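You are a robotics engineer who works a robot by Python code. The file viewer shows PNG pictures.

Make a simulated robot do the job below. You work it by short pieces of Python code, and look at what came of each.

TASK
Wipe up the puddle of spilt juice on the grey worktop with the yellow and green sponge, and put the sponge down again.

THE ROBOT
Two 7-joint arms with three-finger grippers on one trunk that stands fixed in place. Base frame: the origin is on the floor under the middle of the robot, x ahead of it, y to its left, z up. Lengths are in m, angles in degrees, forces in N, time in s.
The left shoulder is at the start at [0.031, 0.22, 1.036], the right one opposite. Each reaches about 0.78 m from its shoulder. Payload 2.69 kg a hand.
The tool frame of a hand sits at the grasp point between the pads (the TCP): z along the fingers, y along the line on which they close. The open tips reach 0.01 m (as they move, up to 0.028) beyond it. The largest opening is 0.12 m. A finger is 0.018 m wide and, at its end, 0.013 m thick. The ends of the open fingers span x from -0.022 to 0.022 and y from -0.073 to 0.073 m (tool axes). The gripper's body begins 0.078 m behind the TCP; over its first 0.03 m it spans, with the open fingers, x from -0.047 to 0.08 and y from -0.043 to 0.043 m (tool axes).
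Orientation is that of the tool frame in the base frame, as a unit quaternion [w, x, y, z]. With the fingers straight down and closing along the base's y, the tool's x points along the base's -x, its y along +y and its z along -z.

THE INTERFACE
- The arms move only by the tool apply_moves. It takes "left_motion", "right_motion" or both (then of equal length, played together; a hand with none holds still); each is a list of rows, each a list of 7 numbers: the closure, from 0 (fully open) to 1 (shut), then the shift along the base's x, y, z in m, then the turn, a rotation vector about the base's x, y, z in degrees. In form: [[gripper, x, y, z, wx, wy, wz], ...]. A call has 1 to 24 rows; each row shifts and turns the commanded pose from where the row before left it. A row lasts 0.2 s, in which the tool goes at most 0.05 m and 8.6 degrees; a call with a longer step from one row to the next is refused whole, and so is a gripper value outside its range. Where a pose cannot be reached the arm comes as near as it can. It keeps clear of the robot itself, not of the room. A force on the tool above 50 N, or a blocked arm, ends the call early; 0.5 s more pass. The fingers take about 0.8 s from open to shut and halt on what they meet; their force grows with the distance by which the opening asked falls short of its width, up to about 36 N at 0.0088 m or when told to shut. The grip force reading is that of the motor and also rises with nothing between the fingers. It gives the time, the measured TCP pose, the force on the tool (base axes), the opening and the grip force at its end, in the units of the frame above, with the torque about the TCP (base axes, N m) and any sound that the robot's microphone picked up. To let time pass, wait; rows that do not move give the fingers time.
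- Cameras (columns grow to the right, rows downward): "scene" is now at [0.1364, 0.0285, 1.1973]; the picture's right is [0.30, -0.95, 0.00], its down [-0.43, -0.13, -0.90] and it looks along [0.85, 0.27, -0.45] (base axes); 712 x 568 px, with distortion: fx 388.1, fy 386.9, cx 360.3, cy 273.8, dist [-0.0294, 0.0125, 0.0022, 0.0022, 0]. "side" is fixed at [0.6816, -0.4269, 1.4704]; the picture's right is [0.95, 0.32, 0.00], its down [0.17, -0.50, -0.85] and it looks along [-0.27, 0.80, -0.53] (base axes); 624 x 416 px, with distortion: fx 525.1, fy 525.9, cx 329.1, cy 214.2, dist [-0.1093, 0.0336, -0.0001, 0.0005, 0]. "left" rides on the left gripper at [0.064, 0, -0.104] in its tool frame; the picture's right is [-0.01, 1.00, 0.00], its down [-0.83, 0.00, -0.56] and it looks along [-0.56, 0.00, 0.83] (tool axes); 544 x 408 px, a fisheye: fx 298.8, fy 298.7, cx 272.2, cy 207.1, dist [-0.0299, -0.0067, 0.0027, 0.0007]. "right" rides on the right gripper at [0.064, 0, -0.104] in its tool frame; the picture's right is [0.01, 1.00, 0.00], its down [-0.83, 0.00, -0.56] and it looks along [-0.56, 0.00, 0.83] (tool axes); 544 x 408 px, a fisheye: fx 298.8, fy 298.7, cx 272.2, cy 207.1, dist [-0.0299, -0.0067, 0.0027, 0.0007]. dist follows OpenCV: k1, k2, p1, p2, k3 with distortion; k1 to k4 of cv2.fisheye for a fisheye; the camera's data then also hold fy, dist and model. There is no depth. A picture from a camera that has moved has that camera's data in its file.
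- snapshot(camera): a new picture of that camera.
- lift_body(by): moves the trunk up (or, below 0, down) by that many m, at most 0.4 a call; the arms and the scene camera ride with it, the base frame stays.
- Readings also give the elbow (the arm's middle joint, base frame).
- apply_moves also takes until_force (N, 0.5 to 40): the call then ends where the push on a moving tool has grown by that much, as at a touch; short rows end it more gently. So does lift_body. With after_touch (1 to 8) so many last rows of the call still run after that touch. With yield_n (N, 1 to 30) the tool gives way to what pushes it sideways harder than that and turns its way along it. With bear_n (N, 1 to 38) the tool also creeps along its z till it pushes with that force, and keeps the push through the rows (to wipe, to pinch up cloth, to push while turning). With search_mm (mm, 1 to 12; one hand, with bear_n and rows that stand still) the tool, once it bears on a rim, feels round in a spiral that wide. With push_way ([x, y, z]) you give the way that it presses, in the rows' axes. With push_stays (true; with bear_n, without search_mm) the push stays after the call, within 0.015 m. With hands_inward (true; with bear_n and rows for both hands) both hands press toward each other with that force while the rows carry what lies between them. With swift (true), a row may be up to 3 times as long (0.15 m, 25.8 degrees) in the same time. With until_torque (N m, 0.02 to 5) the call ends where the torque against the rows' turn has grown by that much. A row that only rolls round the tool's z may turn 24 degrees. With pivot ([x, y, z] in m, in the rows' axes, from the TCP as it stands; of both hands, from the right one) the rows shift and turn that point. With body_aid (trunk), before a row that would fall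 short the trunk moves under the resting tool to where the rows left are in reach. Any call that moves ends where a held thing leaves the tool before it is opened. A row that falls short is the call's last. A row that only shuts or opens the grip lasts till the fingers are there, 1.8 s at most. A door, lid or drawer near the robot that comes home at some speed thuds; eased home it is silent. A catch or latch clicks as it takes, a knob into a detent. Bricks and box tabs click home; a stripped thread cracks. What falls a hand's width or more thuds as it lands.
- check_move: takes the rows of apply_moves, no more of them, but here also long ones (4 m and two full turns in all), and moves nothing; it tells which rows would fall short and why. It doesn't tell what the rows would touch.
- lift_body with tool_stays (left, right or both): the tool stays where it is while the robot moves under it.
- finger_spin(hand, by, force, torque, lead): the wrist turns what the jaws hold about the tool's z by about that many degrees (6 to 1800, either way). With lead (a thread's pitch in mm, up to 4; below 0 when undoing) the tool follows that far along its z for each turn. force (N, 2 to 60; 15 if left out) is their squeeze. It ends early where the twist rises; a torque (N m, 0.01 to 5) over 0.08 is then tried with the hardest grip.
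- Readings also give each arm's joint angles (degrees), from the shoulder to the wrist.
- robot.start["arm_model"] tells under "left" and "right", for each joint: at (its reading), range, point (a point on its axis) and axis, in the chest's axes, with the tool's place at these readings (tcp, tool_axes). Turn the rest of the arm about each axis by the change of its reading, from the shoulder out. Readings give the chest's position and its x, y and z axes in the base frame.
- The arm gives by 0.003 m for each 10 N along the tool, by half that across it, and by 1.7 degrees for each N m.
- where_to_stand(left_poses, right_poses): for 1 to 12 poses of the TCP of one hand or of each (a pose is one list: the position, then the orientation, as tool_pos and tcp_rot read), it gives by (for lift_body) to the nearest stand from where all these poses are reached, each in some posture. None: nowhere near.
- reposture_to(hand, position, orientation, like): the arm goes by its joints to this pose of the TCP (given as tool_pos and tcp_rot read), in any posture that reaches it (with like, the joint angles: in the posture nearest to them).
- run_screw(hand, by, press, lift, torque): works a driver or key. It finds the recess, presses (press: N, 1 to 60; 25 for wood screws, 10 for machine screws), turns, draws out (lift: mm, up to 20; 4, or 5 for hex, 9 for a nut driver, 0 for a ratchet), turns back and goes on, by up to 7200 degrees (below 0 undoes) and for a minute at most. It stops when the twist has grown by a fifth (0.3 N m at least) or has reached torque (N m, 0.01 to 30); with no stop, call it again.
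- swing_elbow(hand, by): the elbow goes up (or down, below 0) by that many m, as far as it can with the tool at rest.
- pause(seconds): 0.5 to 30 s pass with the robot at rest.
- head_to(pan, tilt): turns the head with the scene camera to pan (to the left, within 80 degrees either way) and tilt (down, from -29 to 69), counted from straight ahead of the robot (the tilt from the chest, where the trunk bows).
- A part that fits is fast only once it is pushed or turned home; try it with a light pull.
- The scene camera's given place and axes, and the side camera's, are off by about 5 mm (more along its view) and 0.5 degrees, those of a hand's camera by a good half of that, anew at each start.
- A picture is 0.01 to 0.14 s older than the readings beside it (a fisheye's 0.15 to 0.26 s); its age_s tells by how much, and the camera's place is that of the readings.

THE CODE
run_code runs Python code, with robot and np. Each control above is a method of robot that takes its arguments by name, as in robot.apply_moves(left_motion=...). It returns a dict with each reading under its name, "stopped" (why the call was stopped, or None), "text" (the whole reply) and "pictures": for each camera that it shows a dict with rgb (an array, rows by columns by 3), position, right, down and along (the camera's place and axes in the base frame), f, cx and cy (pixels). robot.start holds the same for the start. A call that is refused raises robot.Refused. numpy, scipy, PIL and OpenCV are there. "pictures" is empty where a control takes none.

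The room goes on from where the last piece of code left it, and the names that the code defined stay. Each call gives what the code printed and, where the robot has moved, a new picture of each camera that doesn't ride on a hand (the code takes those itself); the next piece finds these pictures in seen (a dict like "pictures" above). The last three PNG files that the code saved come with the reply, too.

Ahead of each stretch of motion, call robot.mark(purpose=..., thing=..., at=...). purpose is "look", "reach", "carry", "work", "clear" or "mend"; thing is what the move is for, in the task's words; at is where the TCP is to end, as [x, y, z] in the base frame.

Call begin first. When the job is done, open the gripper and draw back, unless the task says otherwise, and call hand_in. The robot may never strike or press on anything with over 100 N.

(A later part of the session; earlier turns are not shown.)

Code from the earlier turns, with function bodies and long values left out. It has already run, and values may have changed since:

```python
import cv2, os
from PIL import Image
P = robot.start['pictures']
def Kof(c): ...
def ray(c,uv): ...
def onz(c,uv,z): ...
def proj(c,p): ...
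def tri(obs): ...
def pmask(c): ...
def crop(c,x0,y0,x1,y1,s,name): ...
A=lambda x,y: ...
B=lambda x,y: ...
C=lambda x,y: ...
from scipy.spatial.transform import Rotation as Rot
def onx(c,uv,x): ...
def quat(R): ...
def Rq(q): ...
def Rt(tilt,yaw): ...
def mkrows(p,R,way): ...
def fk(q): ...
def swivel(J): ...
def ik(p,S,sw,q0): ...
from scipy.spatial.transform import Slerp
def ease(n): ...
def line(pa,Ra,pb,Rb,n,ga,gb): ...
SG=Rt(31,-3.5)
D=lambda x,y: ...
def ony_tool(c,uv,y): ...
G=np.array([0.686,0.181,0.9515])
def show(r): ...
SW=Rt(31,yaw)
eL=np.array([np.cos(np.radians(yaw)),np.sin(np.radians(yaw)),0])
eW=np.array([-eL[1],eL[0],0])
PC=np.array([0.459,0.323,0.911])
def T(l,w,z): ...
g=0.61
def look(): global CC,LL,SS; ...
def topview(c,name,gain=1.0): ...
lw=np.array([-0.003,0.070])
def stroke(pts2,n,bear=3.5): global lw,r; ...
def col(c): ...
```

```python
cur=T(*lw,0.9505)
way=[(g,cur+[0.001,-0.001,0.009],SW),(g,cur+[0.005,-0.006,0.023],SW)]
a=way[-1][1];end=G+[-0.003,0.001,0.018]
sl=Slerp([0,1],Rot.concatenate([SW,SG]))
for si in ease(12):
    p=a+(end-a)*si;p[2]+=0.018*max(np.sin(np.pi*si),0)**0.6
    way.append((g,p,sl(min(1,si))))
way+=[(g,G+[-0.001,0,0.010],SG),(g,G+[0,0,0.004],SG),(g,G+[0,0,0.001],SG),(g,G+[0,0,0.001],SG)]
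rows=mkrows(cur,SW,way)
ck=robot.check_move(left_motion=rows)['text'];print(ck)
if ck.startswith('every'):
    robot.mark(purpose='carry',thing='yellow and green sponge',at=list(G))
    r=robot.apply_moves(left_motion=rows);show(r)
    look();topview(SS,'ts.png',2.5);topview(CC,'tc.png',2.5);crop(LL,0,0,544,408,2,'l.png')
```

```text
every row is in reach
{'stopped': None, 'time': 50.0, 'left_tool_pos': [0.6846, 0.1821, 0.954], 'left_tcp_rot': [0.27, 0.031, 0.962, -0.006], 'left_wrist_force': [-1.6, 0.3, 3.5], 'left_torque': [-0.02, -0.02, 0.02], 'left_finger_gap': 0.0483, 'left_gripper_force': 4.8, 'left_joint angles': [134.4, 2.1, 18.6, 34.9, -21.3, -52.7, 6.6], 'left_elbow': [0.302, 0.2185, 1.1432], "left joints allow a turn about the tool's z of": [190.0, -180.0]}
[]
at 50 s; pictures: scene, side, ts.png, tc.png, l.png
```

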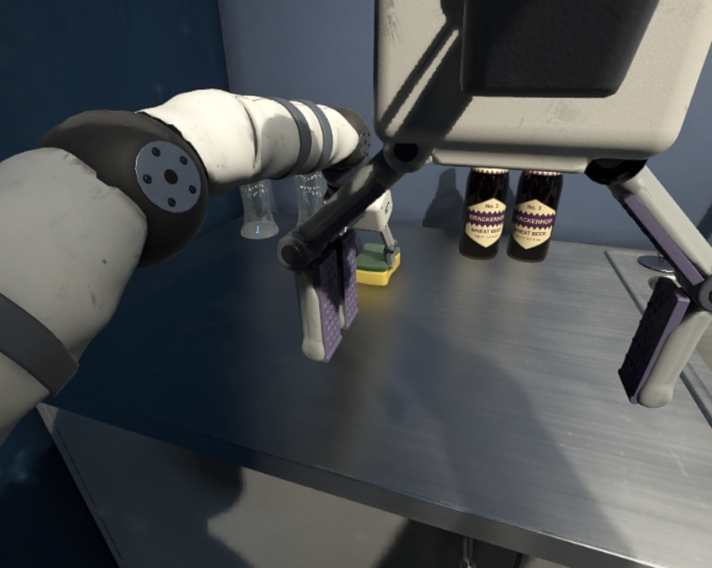

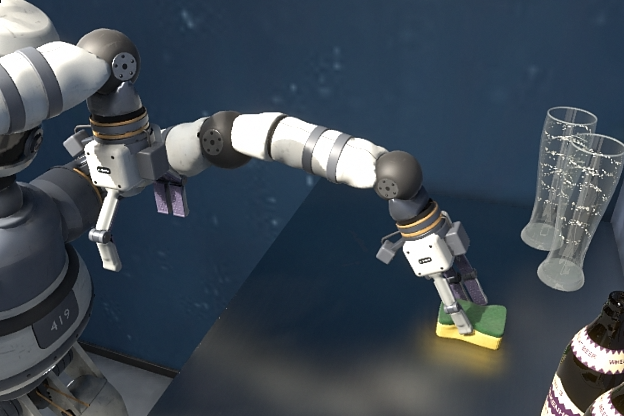

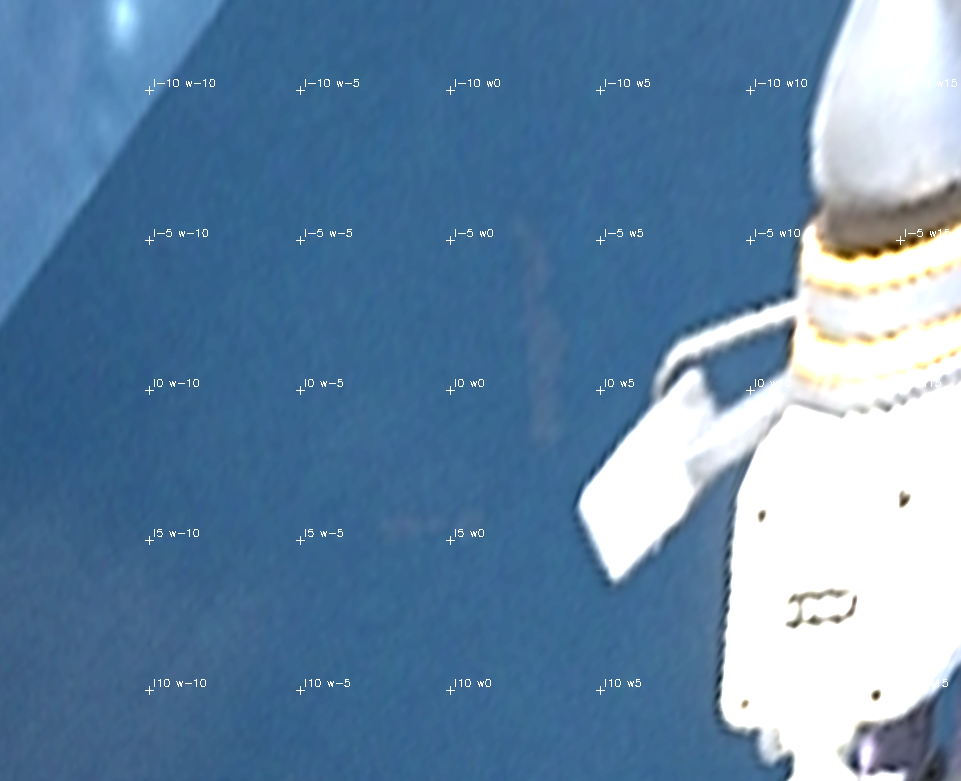

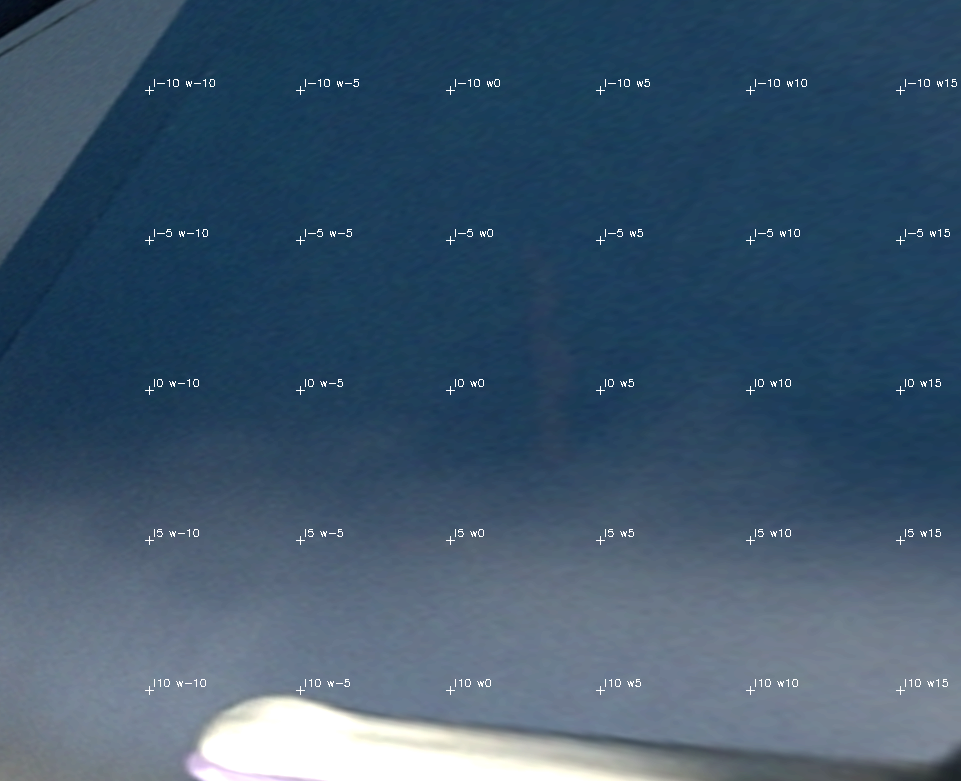

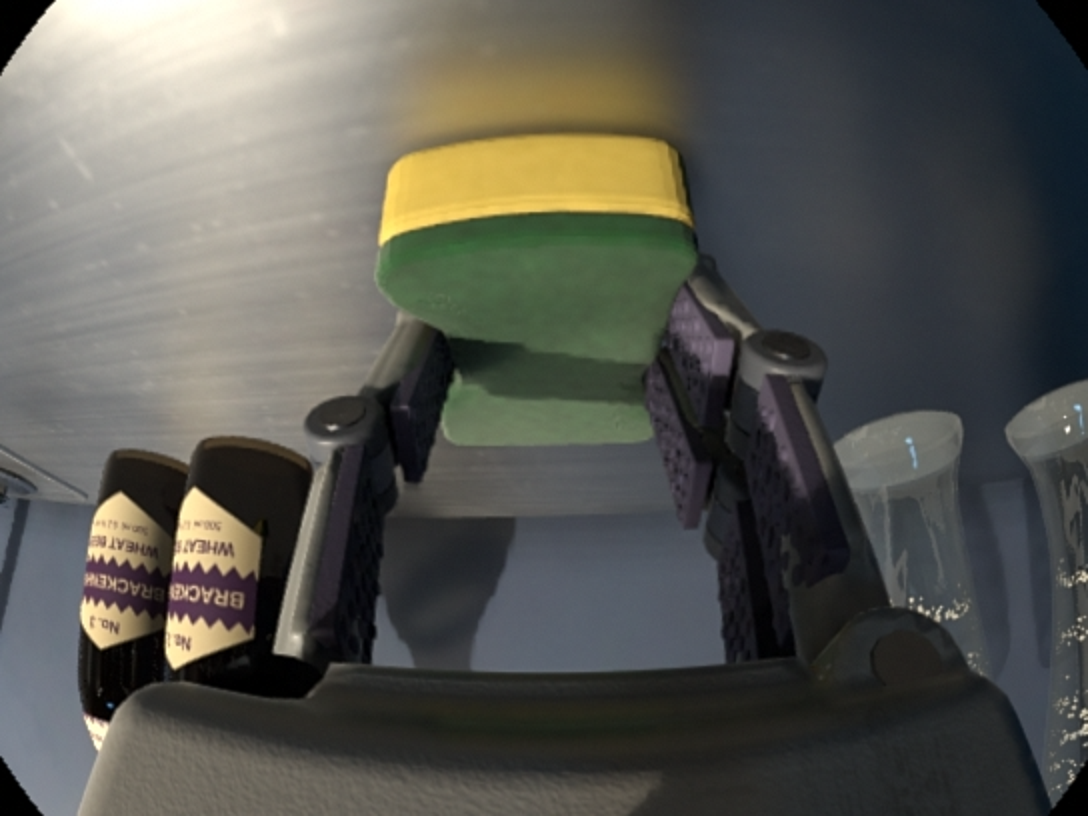

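```python
def lin(x): x=x/255.;return np.where(x<0.04045,x/12.92,((x+0.055)/1.055)**2.4)
def rect(c,img):
    ls=np.linspace(-0.10,0.10,201);ws=np.linspace(-0.12,0.14,261)
    Wg,Lg=np.meshgrid(ws,ls)
    u=proj(c,(PC+Lg[...,None]*eL+Wg[...,None]*eW).reshape(-1,3)).reshape(201,261,2).astype(np.float32)
    return cv2.remap(img.astype(np.float32),u[...,0],u[...,1],cv2.INTER_LINEAR)
def resid(name):
    outs=[]
    for cam in ['side','scene']:
        cs_=[robot.snapshot(camera=cam)['pictures'][cam] for i in range(4)]
        t=rect(cs_[0],np.mean([c['rgb'] for c in cs_],0));R_=t[...,0]
        bg=np.median(R_[60:110,110:135]);print(cam,'bg',bg,'streak',R_[80:100,148:158].mean(0).round(1))
        outs.append(np.clip((R_-bg)*14+60,0,255).astype(np.uint8))
    Image.fromarray(np.vstack(outs)).resize((261*3,402*3),Image.BICUBIC).save(name)
resid('res.png')
print(rect(P['side'],P['side']['rgb'])[100,120])
```

```text
side bg 22.632812 streak [28.5 29.2 29.4 29.5 29.4 29.2 28.9 28.2 27.3 26.2]
scene bg 11.719238 streak [14.2 14.9 15.4 15.7 15.9 15.9 15.8 15.7 15.5 15.2]
[220.7422 149.7422  82.1875]
at 50 s; pictures: res.png
```

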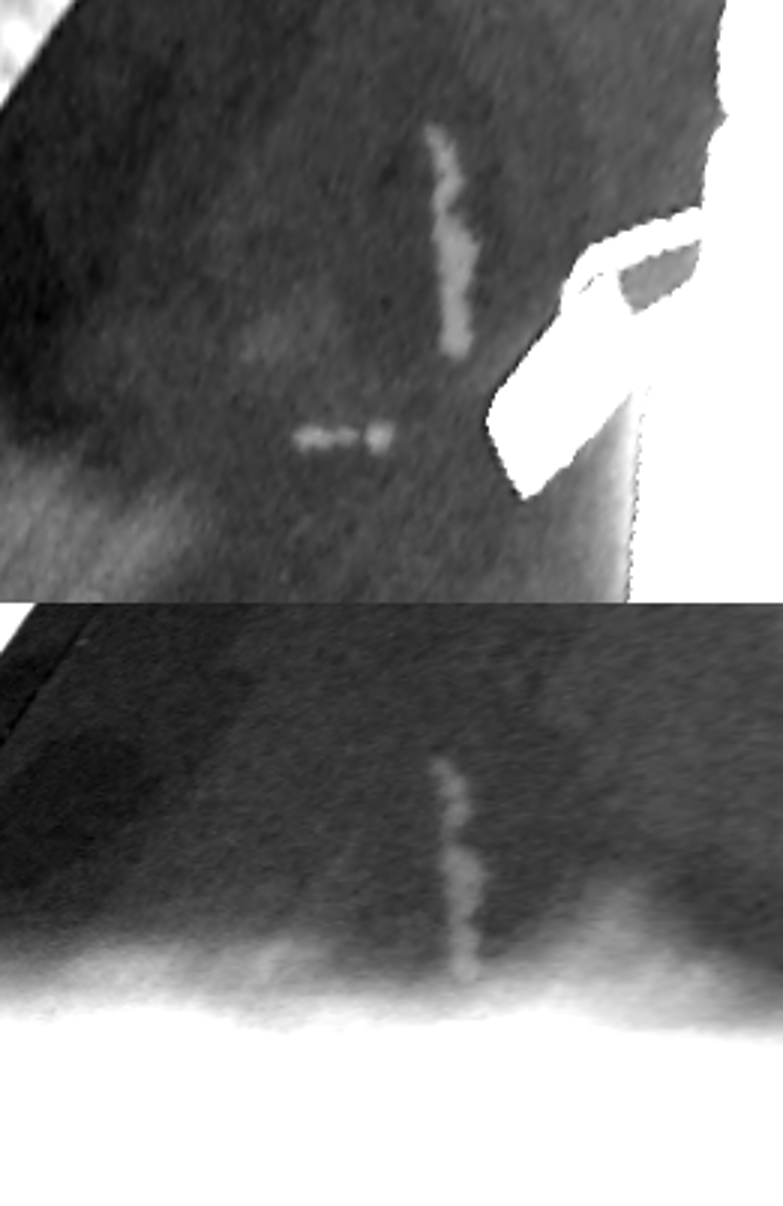

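```python
r=robot.pause(seconds=5);show(r)
resid('res.png')
```

```text
{'stopped': None, 'time': 55.0, 'left_tool_pos': [0.6846, 0.1822, 0.9539], 'left_tcp_rot': [0.27, 0.031, 0.962, -0.006], 'left_wrist_force': [-0.2, 0.1, 3.0], 'left_mean force': [-0.8, 0.07, 3.1], 'left_torque': [0.0, -0.03, 0.02], 'left_finger_gap': 0.0483, 'left_gripper_force': 4.9, 'left_joint angles': [134.5, 2.1, 18.6, 35.0, -21.3, -52.7, 6.6], 'left_elbow': [0.302, 0.2185, 1.1432]}
[]
side bg 22.65625 streak [22.7 22.7 22.7 22.8 22.8 22.8 22.8 22.7 22.6 22.5]
scene bg 11.961914 streak [11.5 11.6 11.8 11.8 11.7 11.6 11.5 11.6 11.7 11.7]
at 55 s; pictures: scene, side, res.png
```

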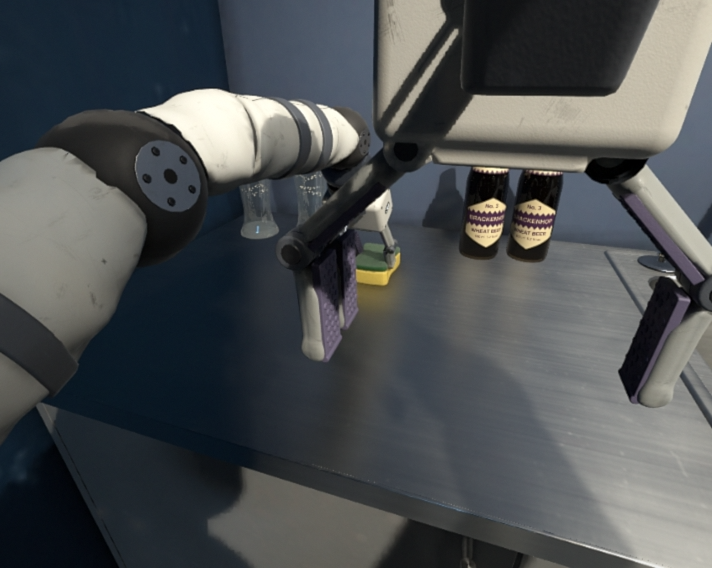

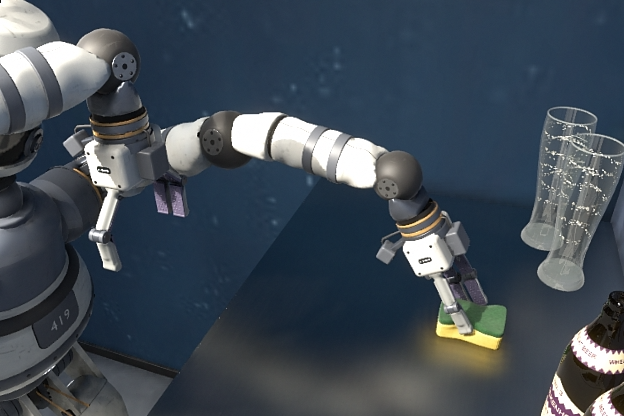

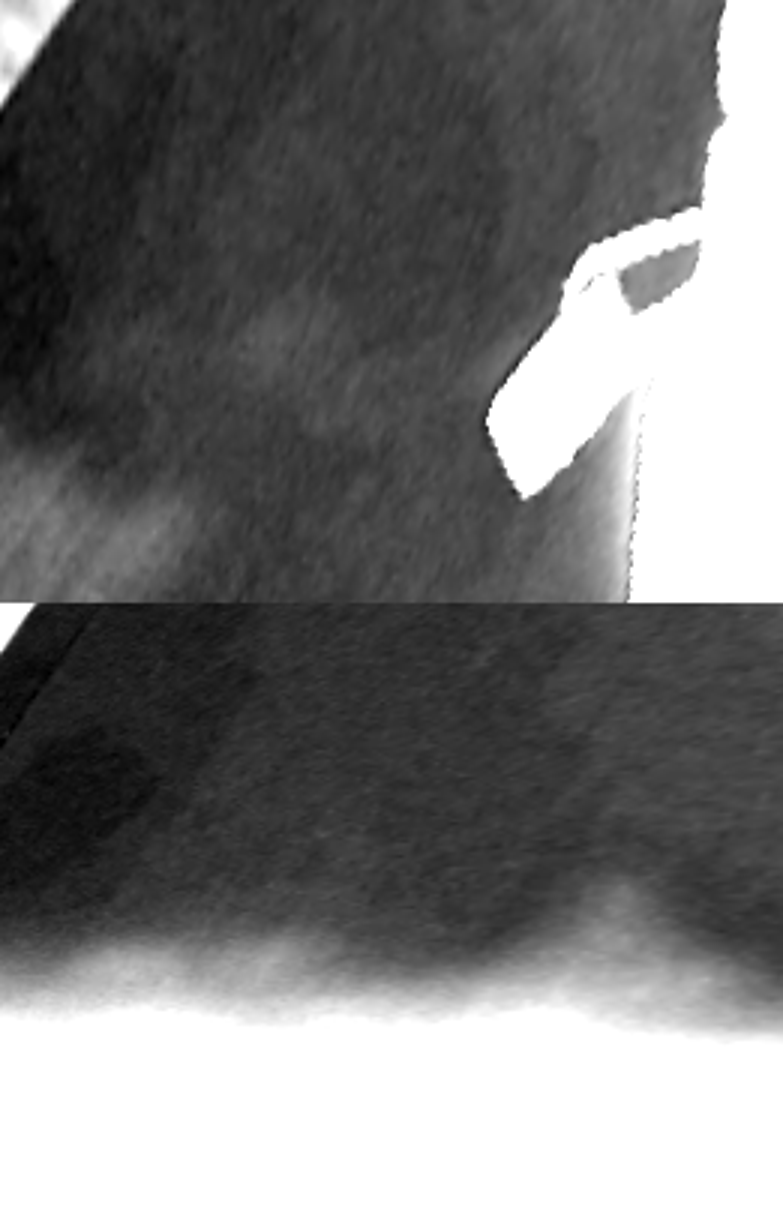

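```python
cur=G+[0,0,0.001];back=np.array([0.605,0.195,1.065])
way=[(0.45,cur,SG),(0.3,cur,SG),(0.2,cur,SG)]+line(cur,SG,back,SG,7,0.2,0.0)
rows=mkrows(cur,SG,way)
ck=robot.check_move(left_motion=rows)['text'];print(ck)
if ck.startswith('every'):
    robot.mark(purpose='clear',thing='yellow and green sponge',at=list(back))
    r=robot.apply_moves(left_motion=rows);show(r)
    look();crop(LL,0,0,544,408,2,'l.png');crop(SS,0,0,624,416,2,'s.png')
    Image.fromarray(np.clip(CC['rgb'][200:480,0:480]*1.8,0,255).astype(np.uint8)).resize((1200,700),Image.BICUBIC).save('c.png')
```

```text
every row is in reach
{'stopped': None, 'time': 58.3, 'left_tool_pos': [0.6034, 0.1961, 1.0647], 'left_tcp_rot': [0.27, 0.03, 0.962, -0.008], 'left_wrist_force': [0.2, -0.2, -0.2], 'left_torque': [0.02, 0.02, -0.02], 'left_finger_gap': 0.1189, 'left_gripper_force': 0.0, 'left_joint angles': [161.4, 8.2, 18.5, 62.8, -23.2, -53.5, 11.2], 'left_elbow': [0.2255, 0.2517, 1.2549], "left joints allow a turn about the tool's z of": [200.0, -190.0]}
[]
at 58 s; pictures: scene, side, l.png, s.png, c.png
```

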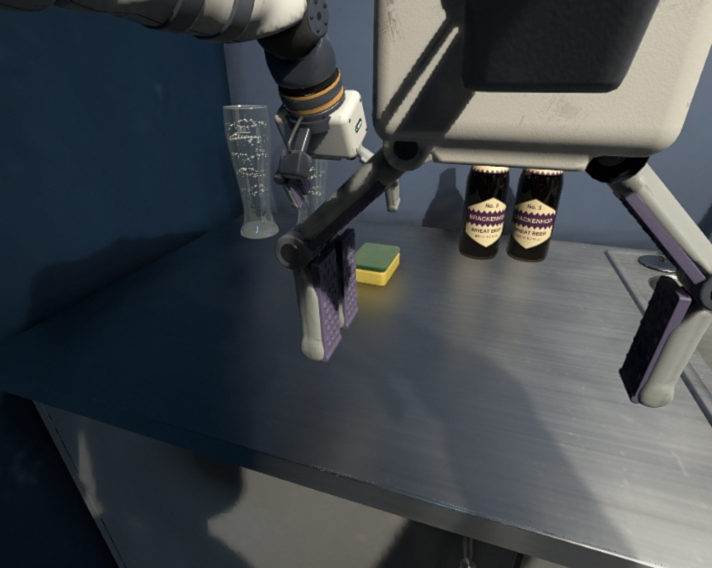

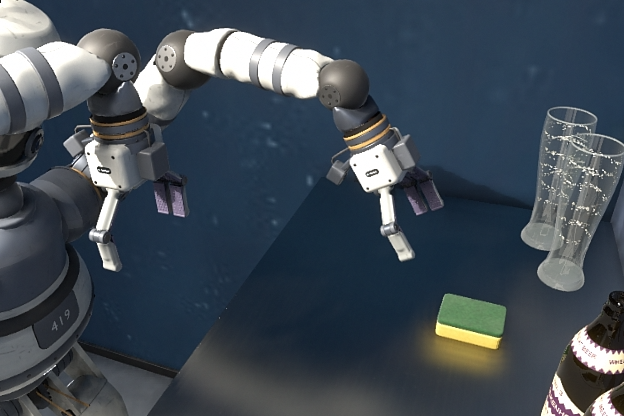

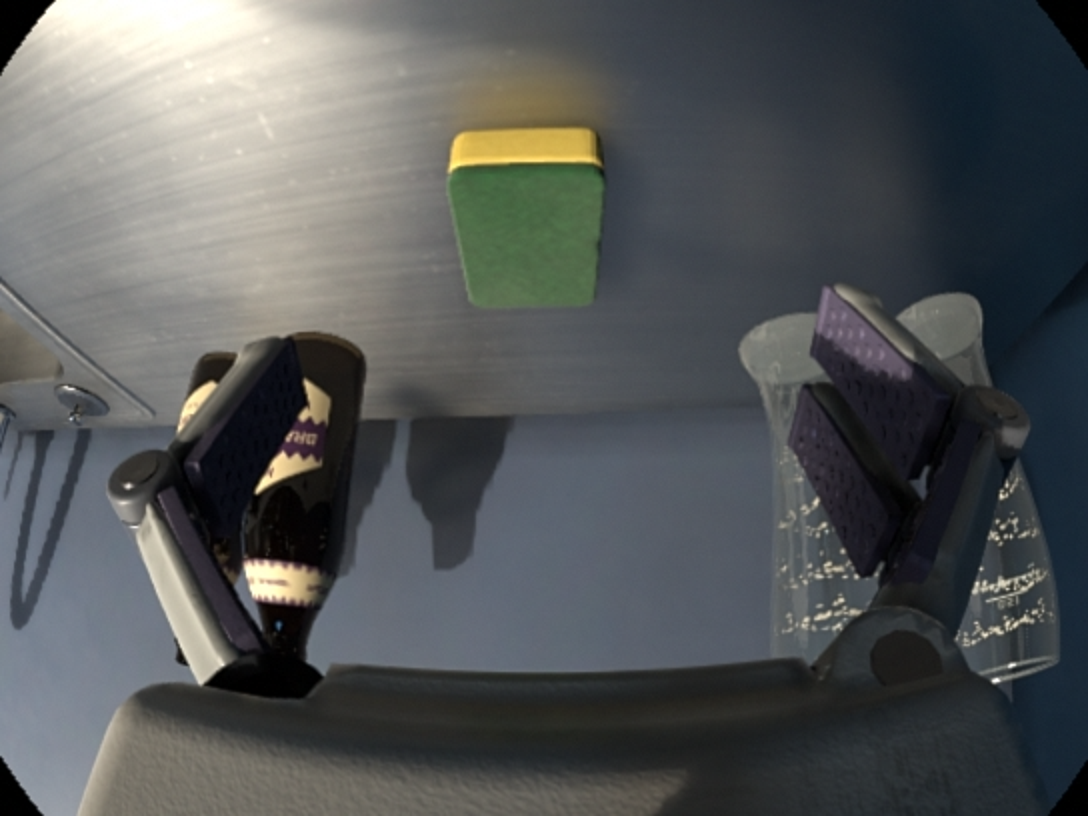

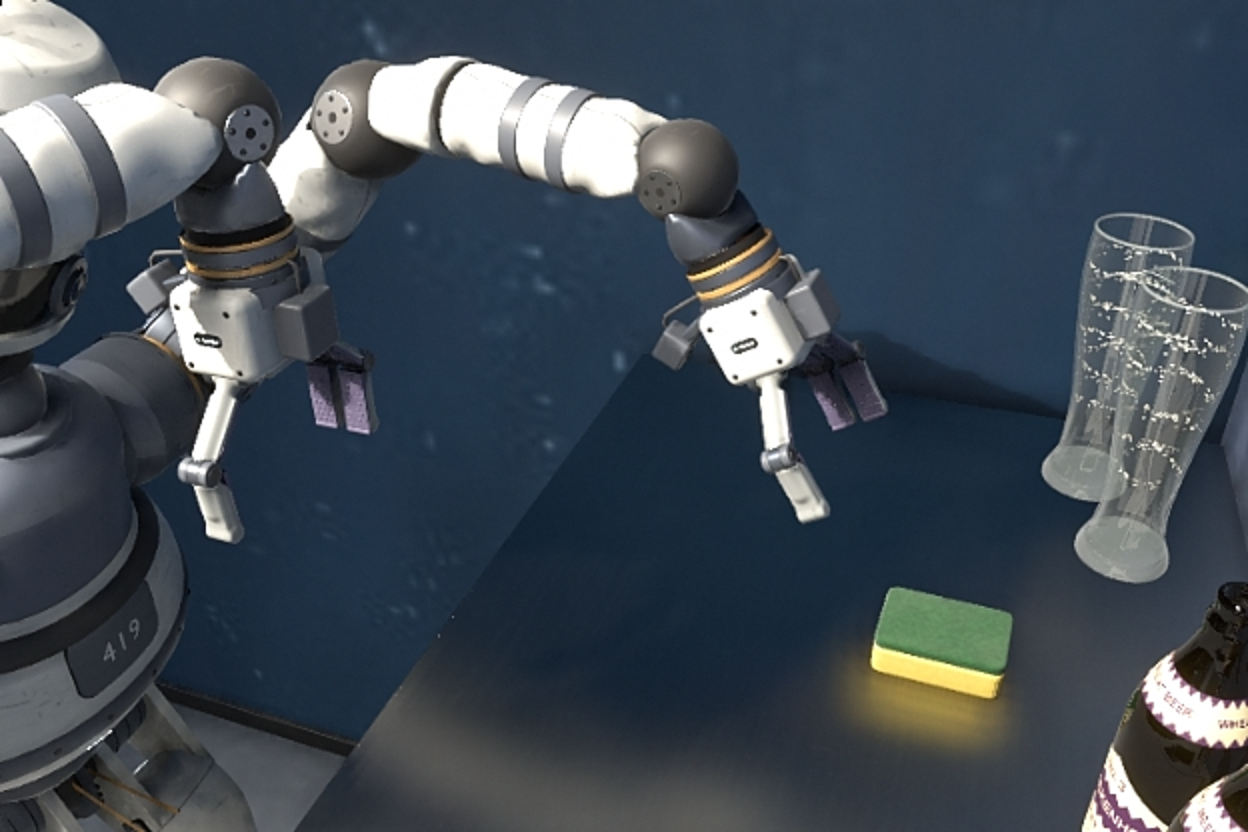

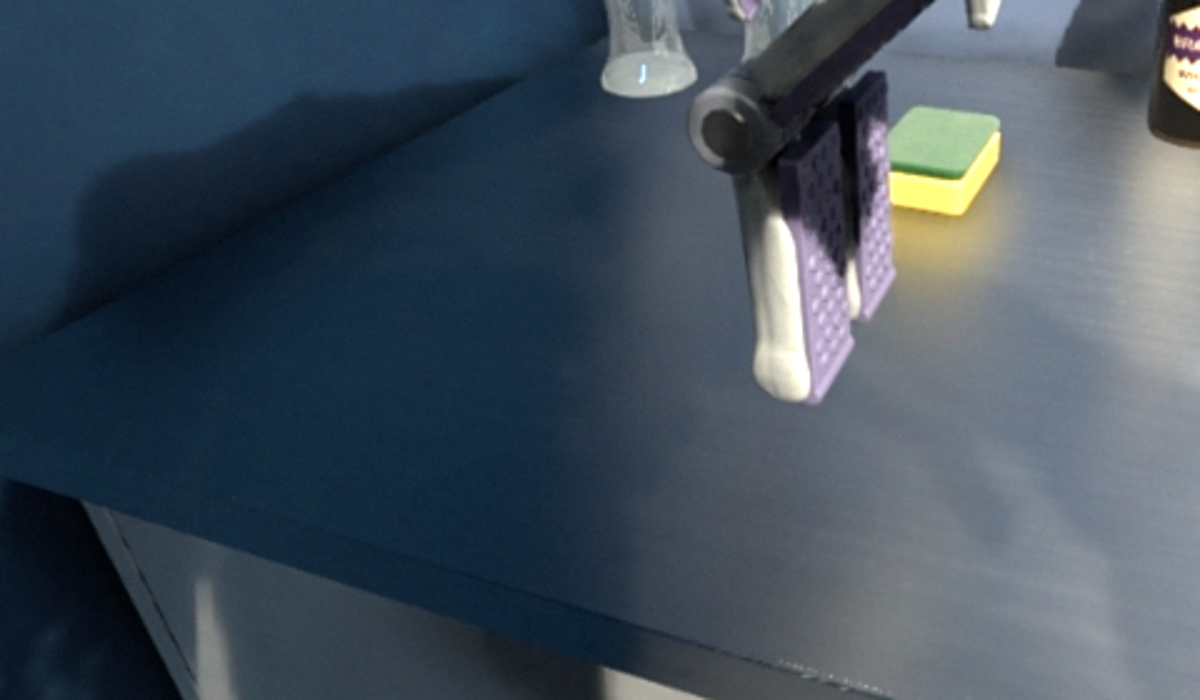

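Request:
hand_in()

```text
Handed in.
```

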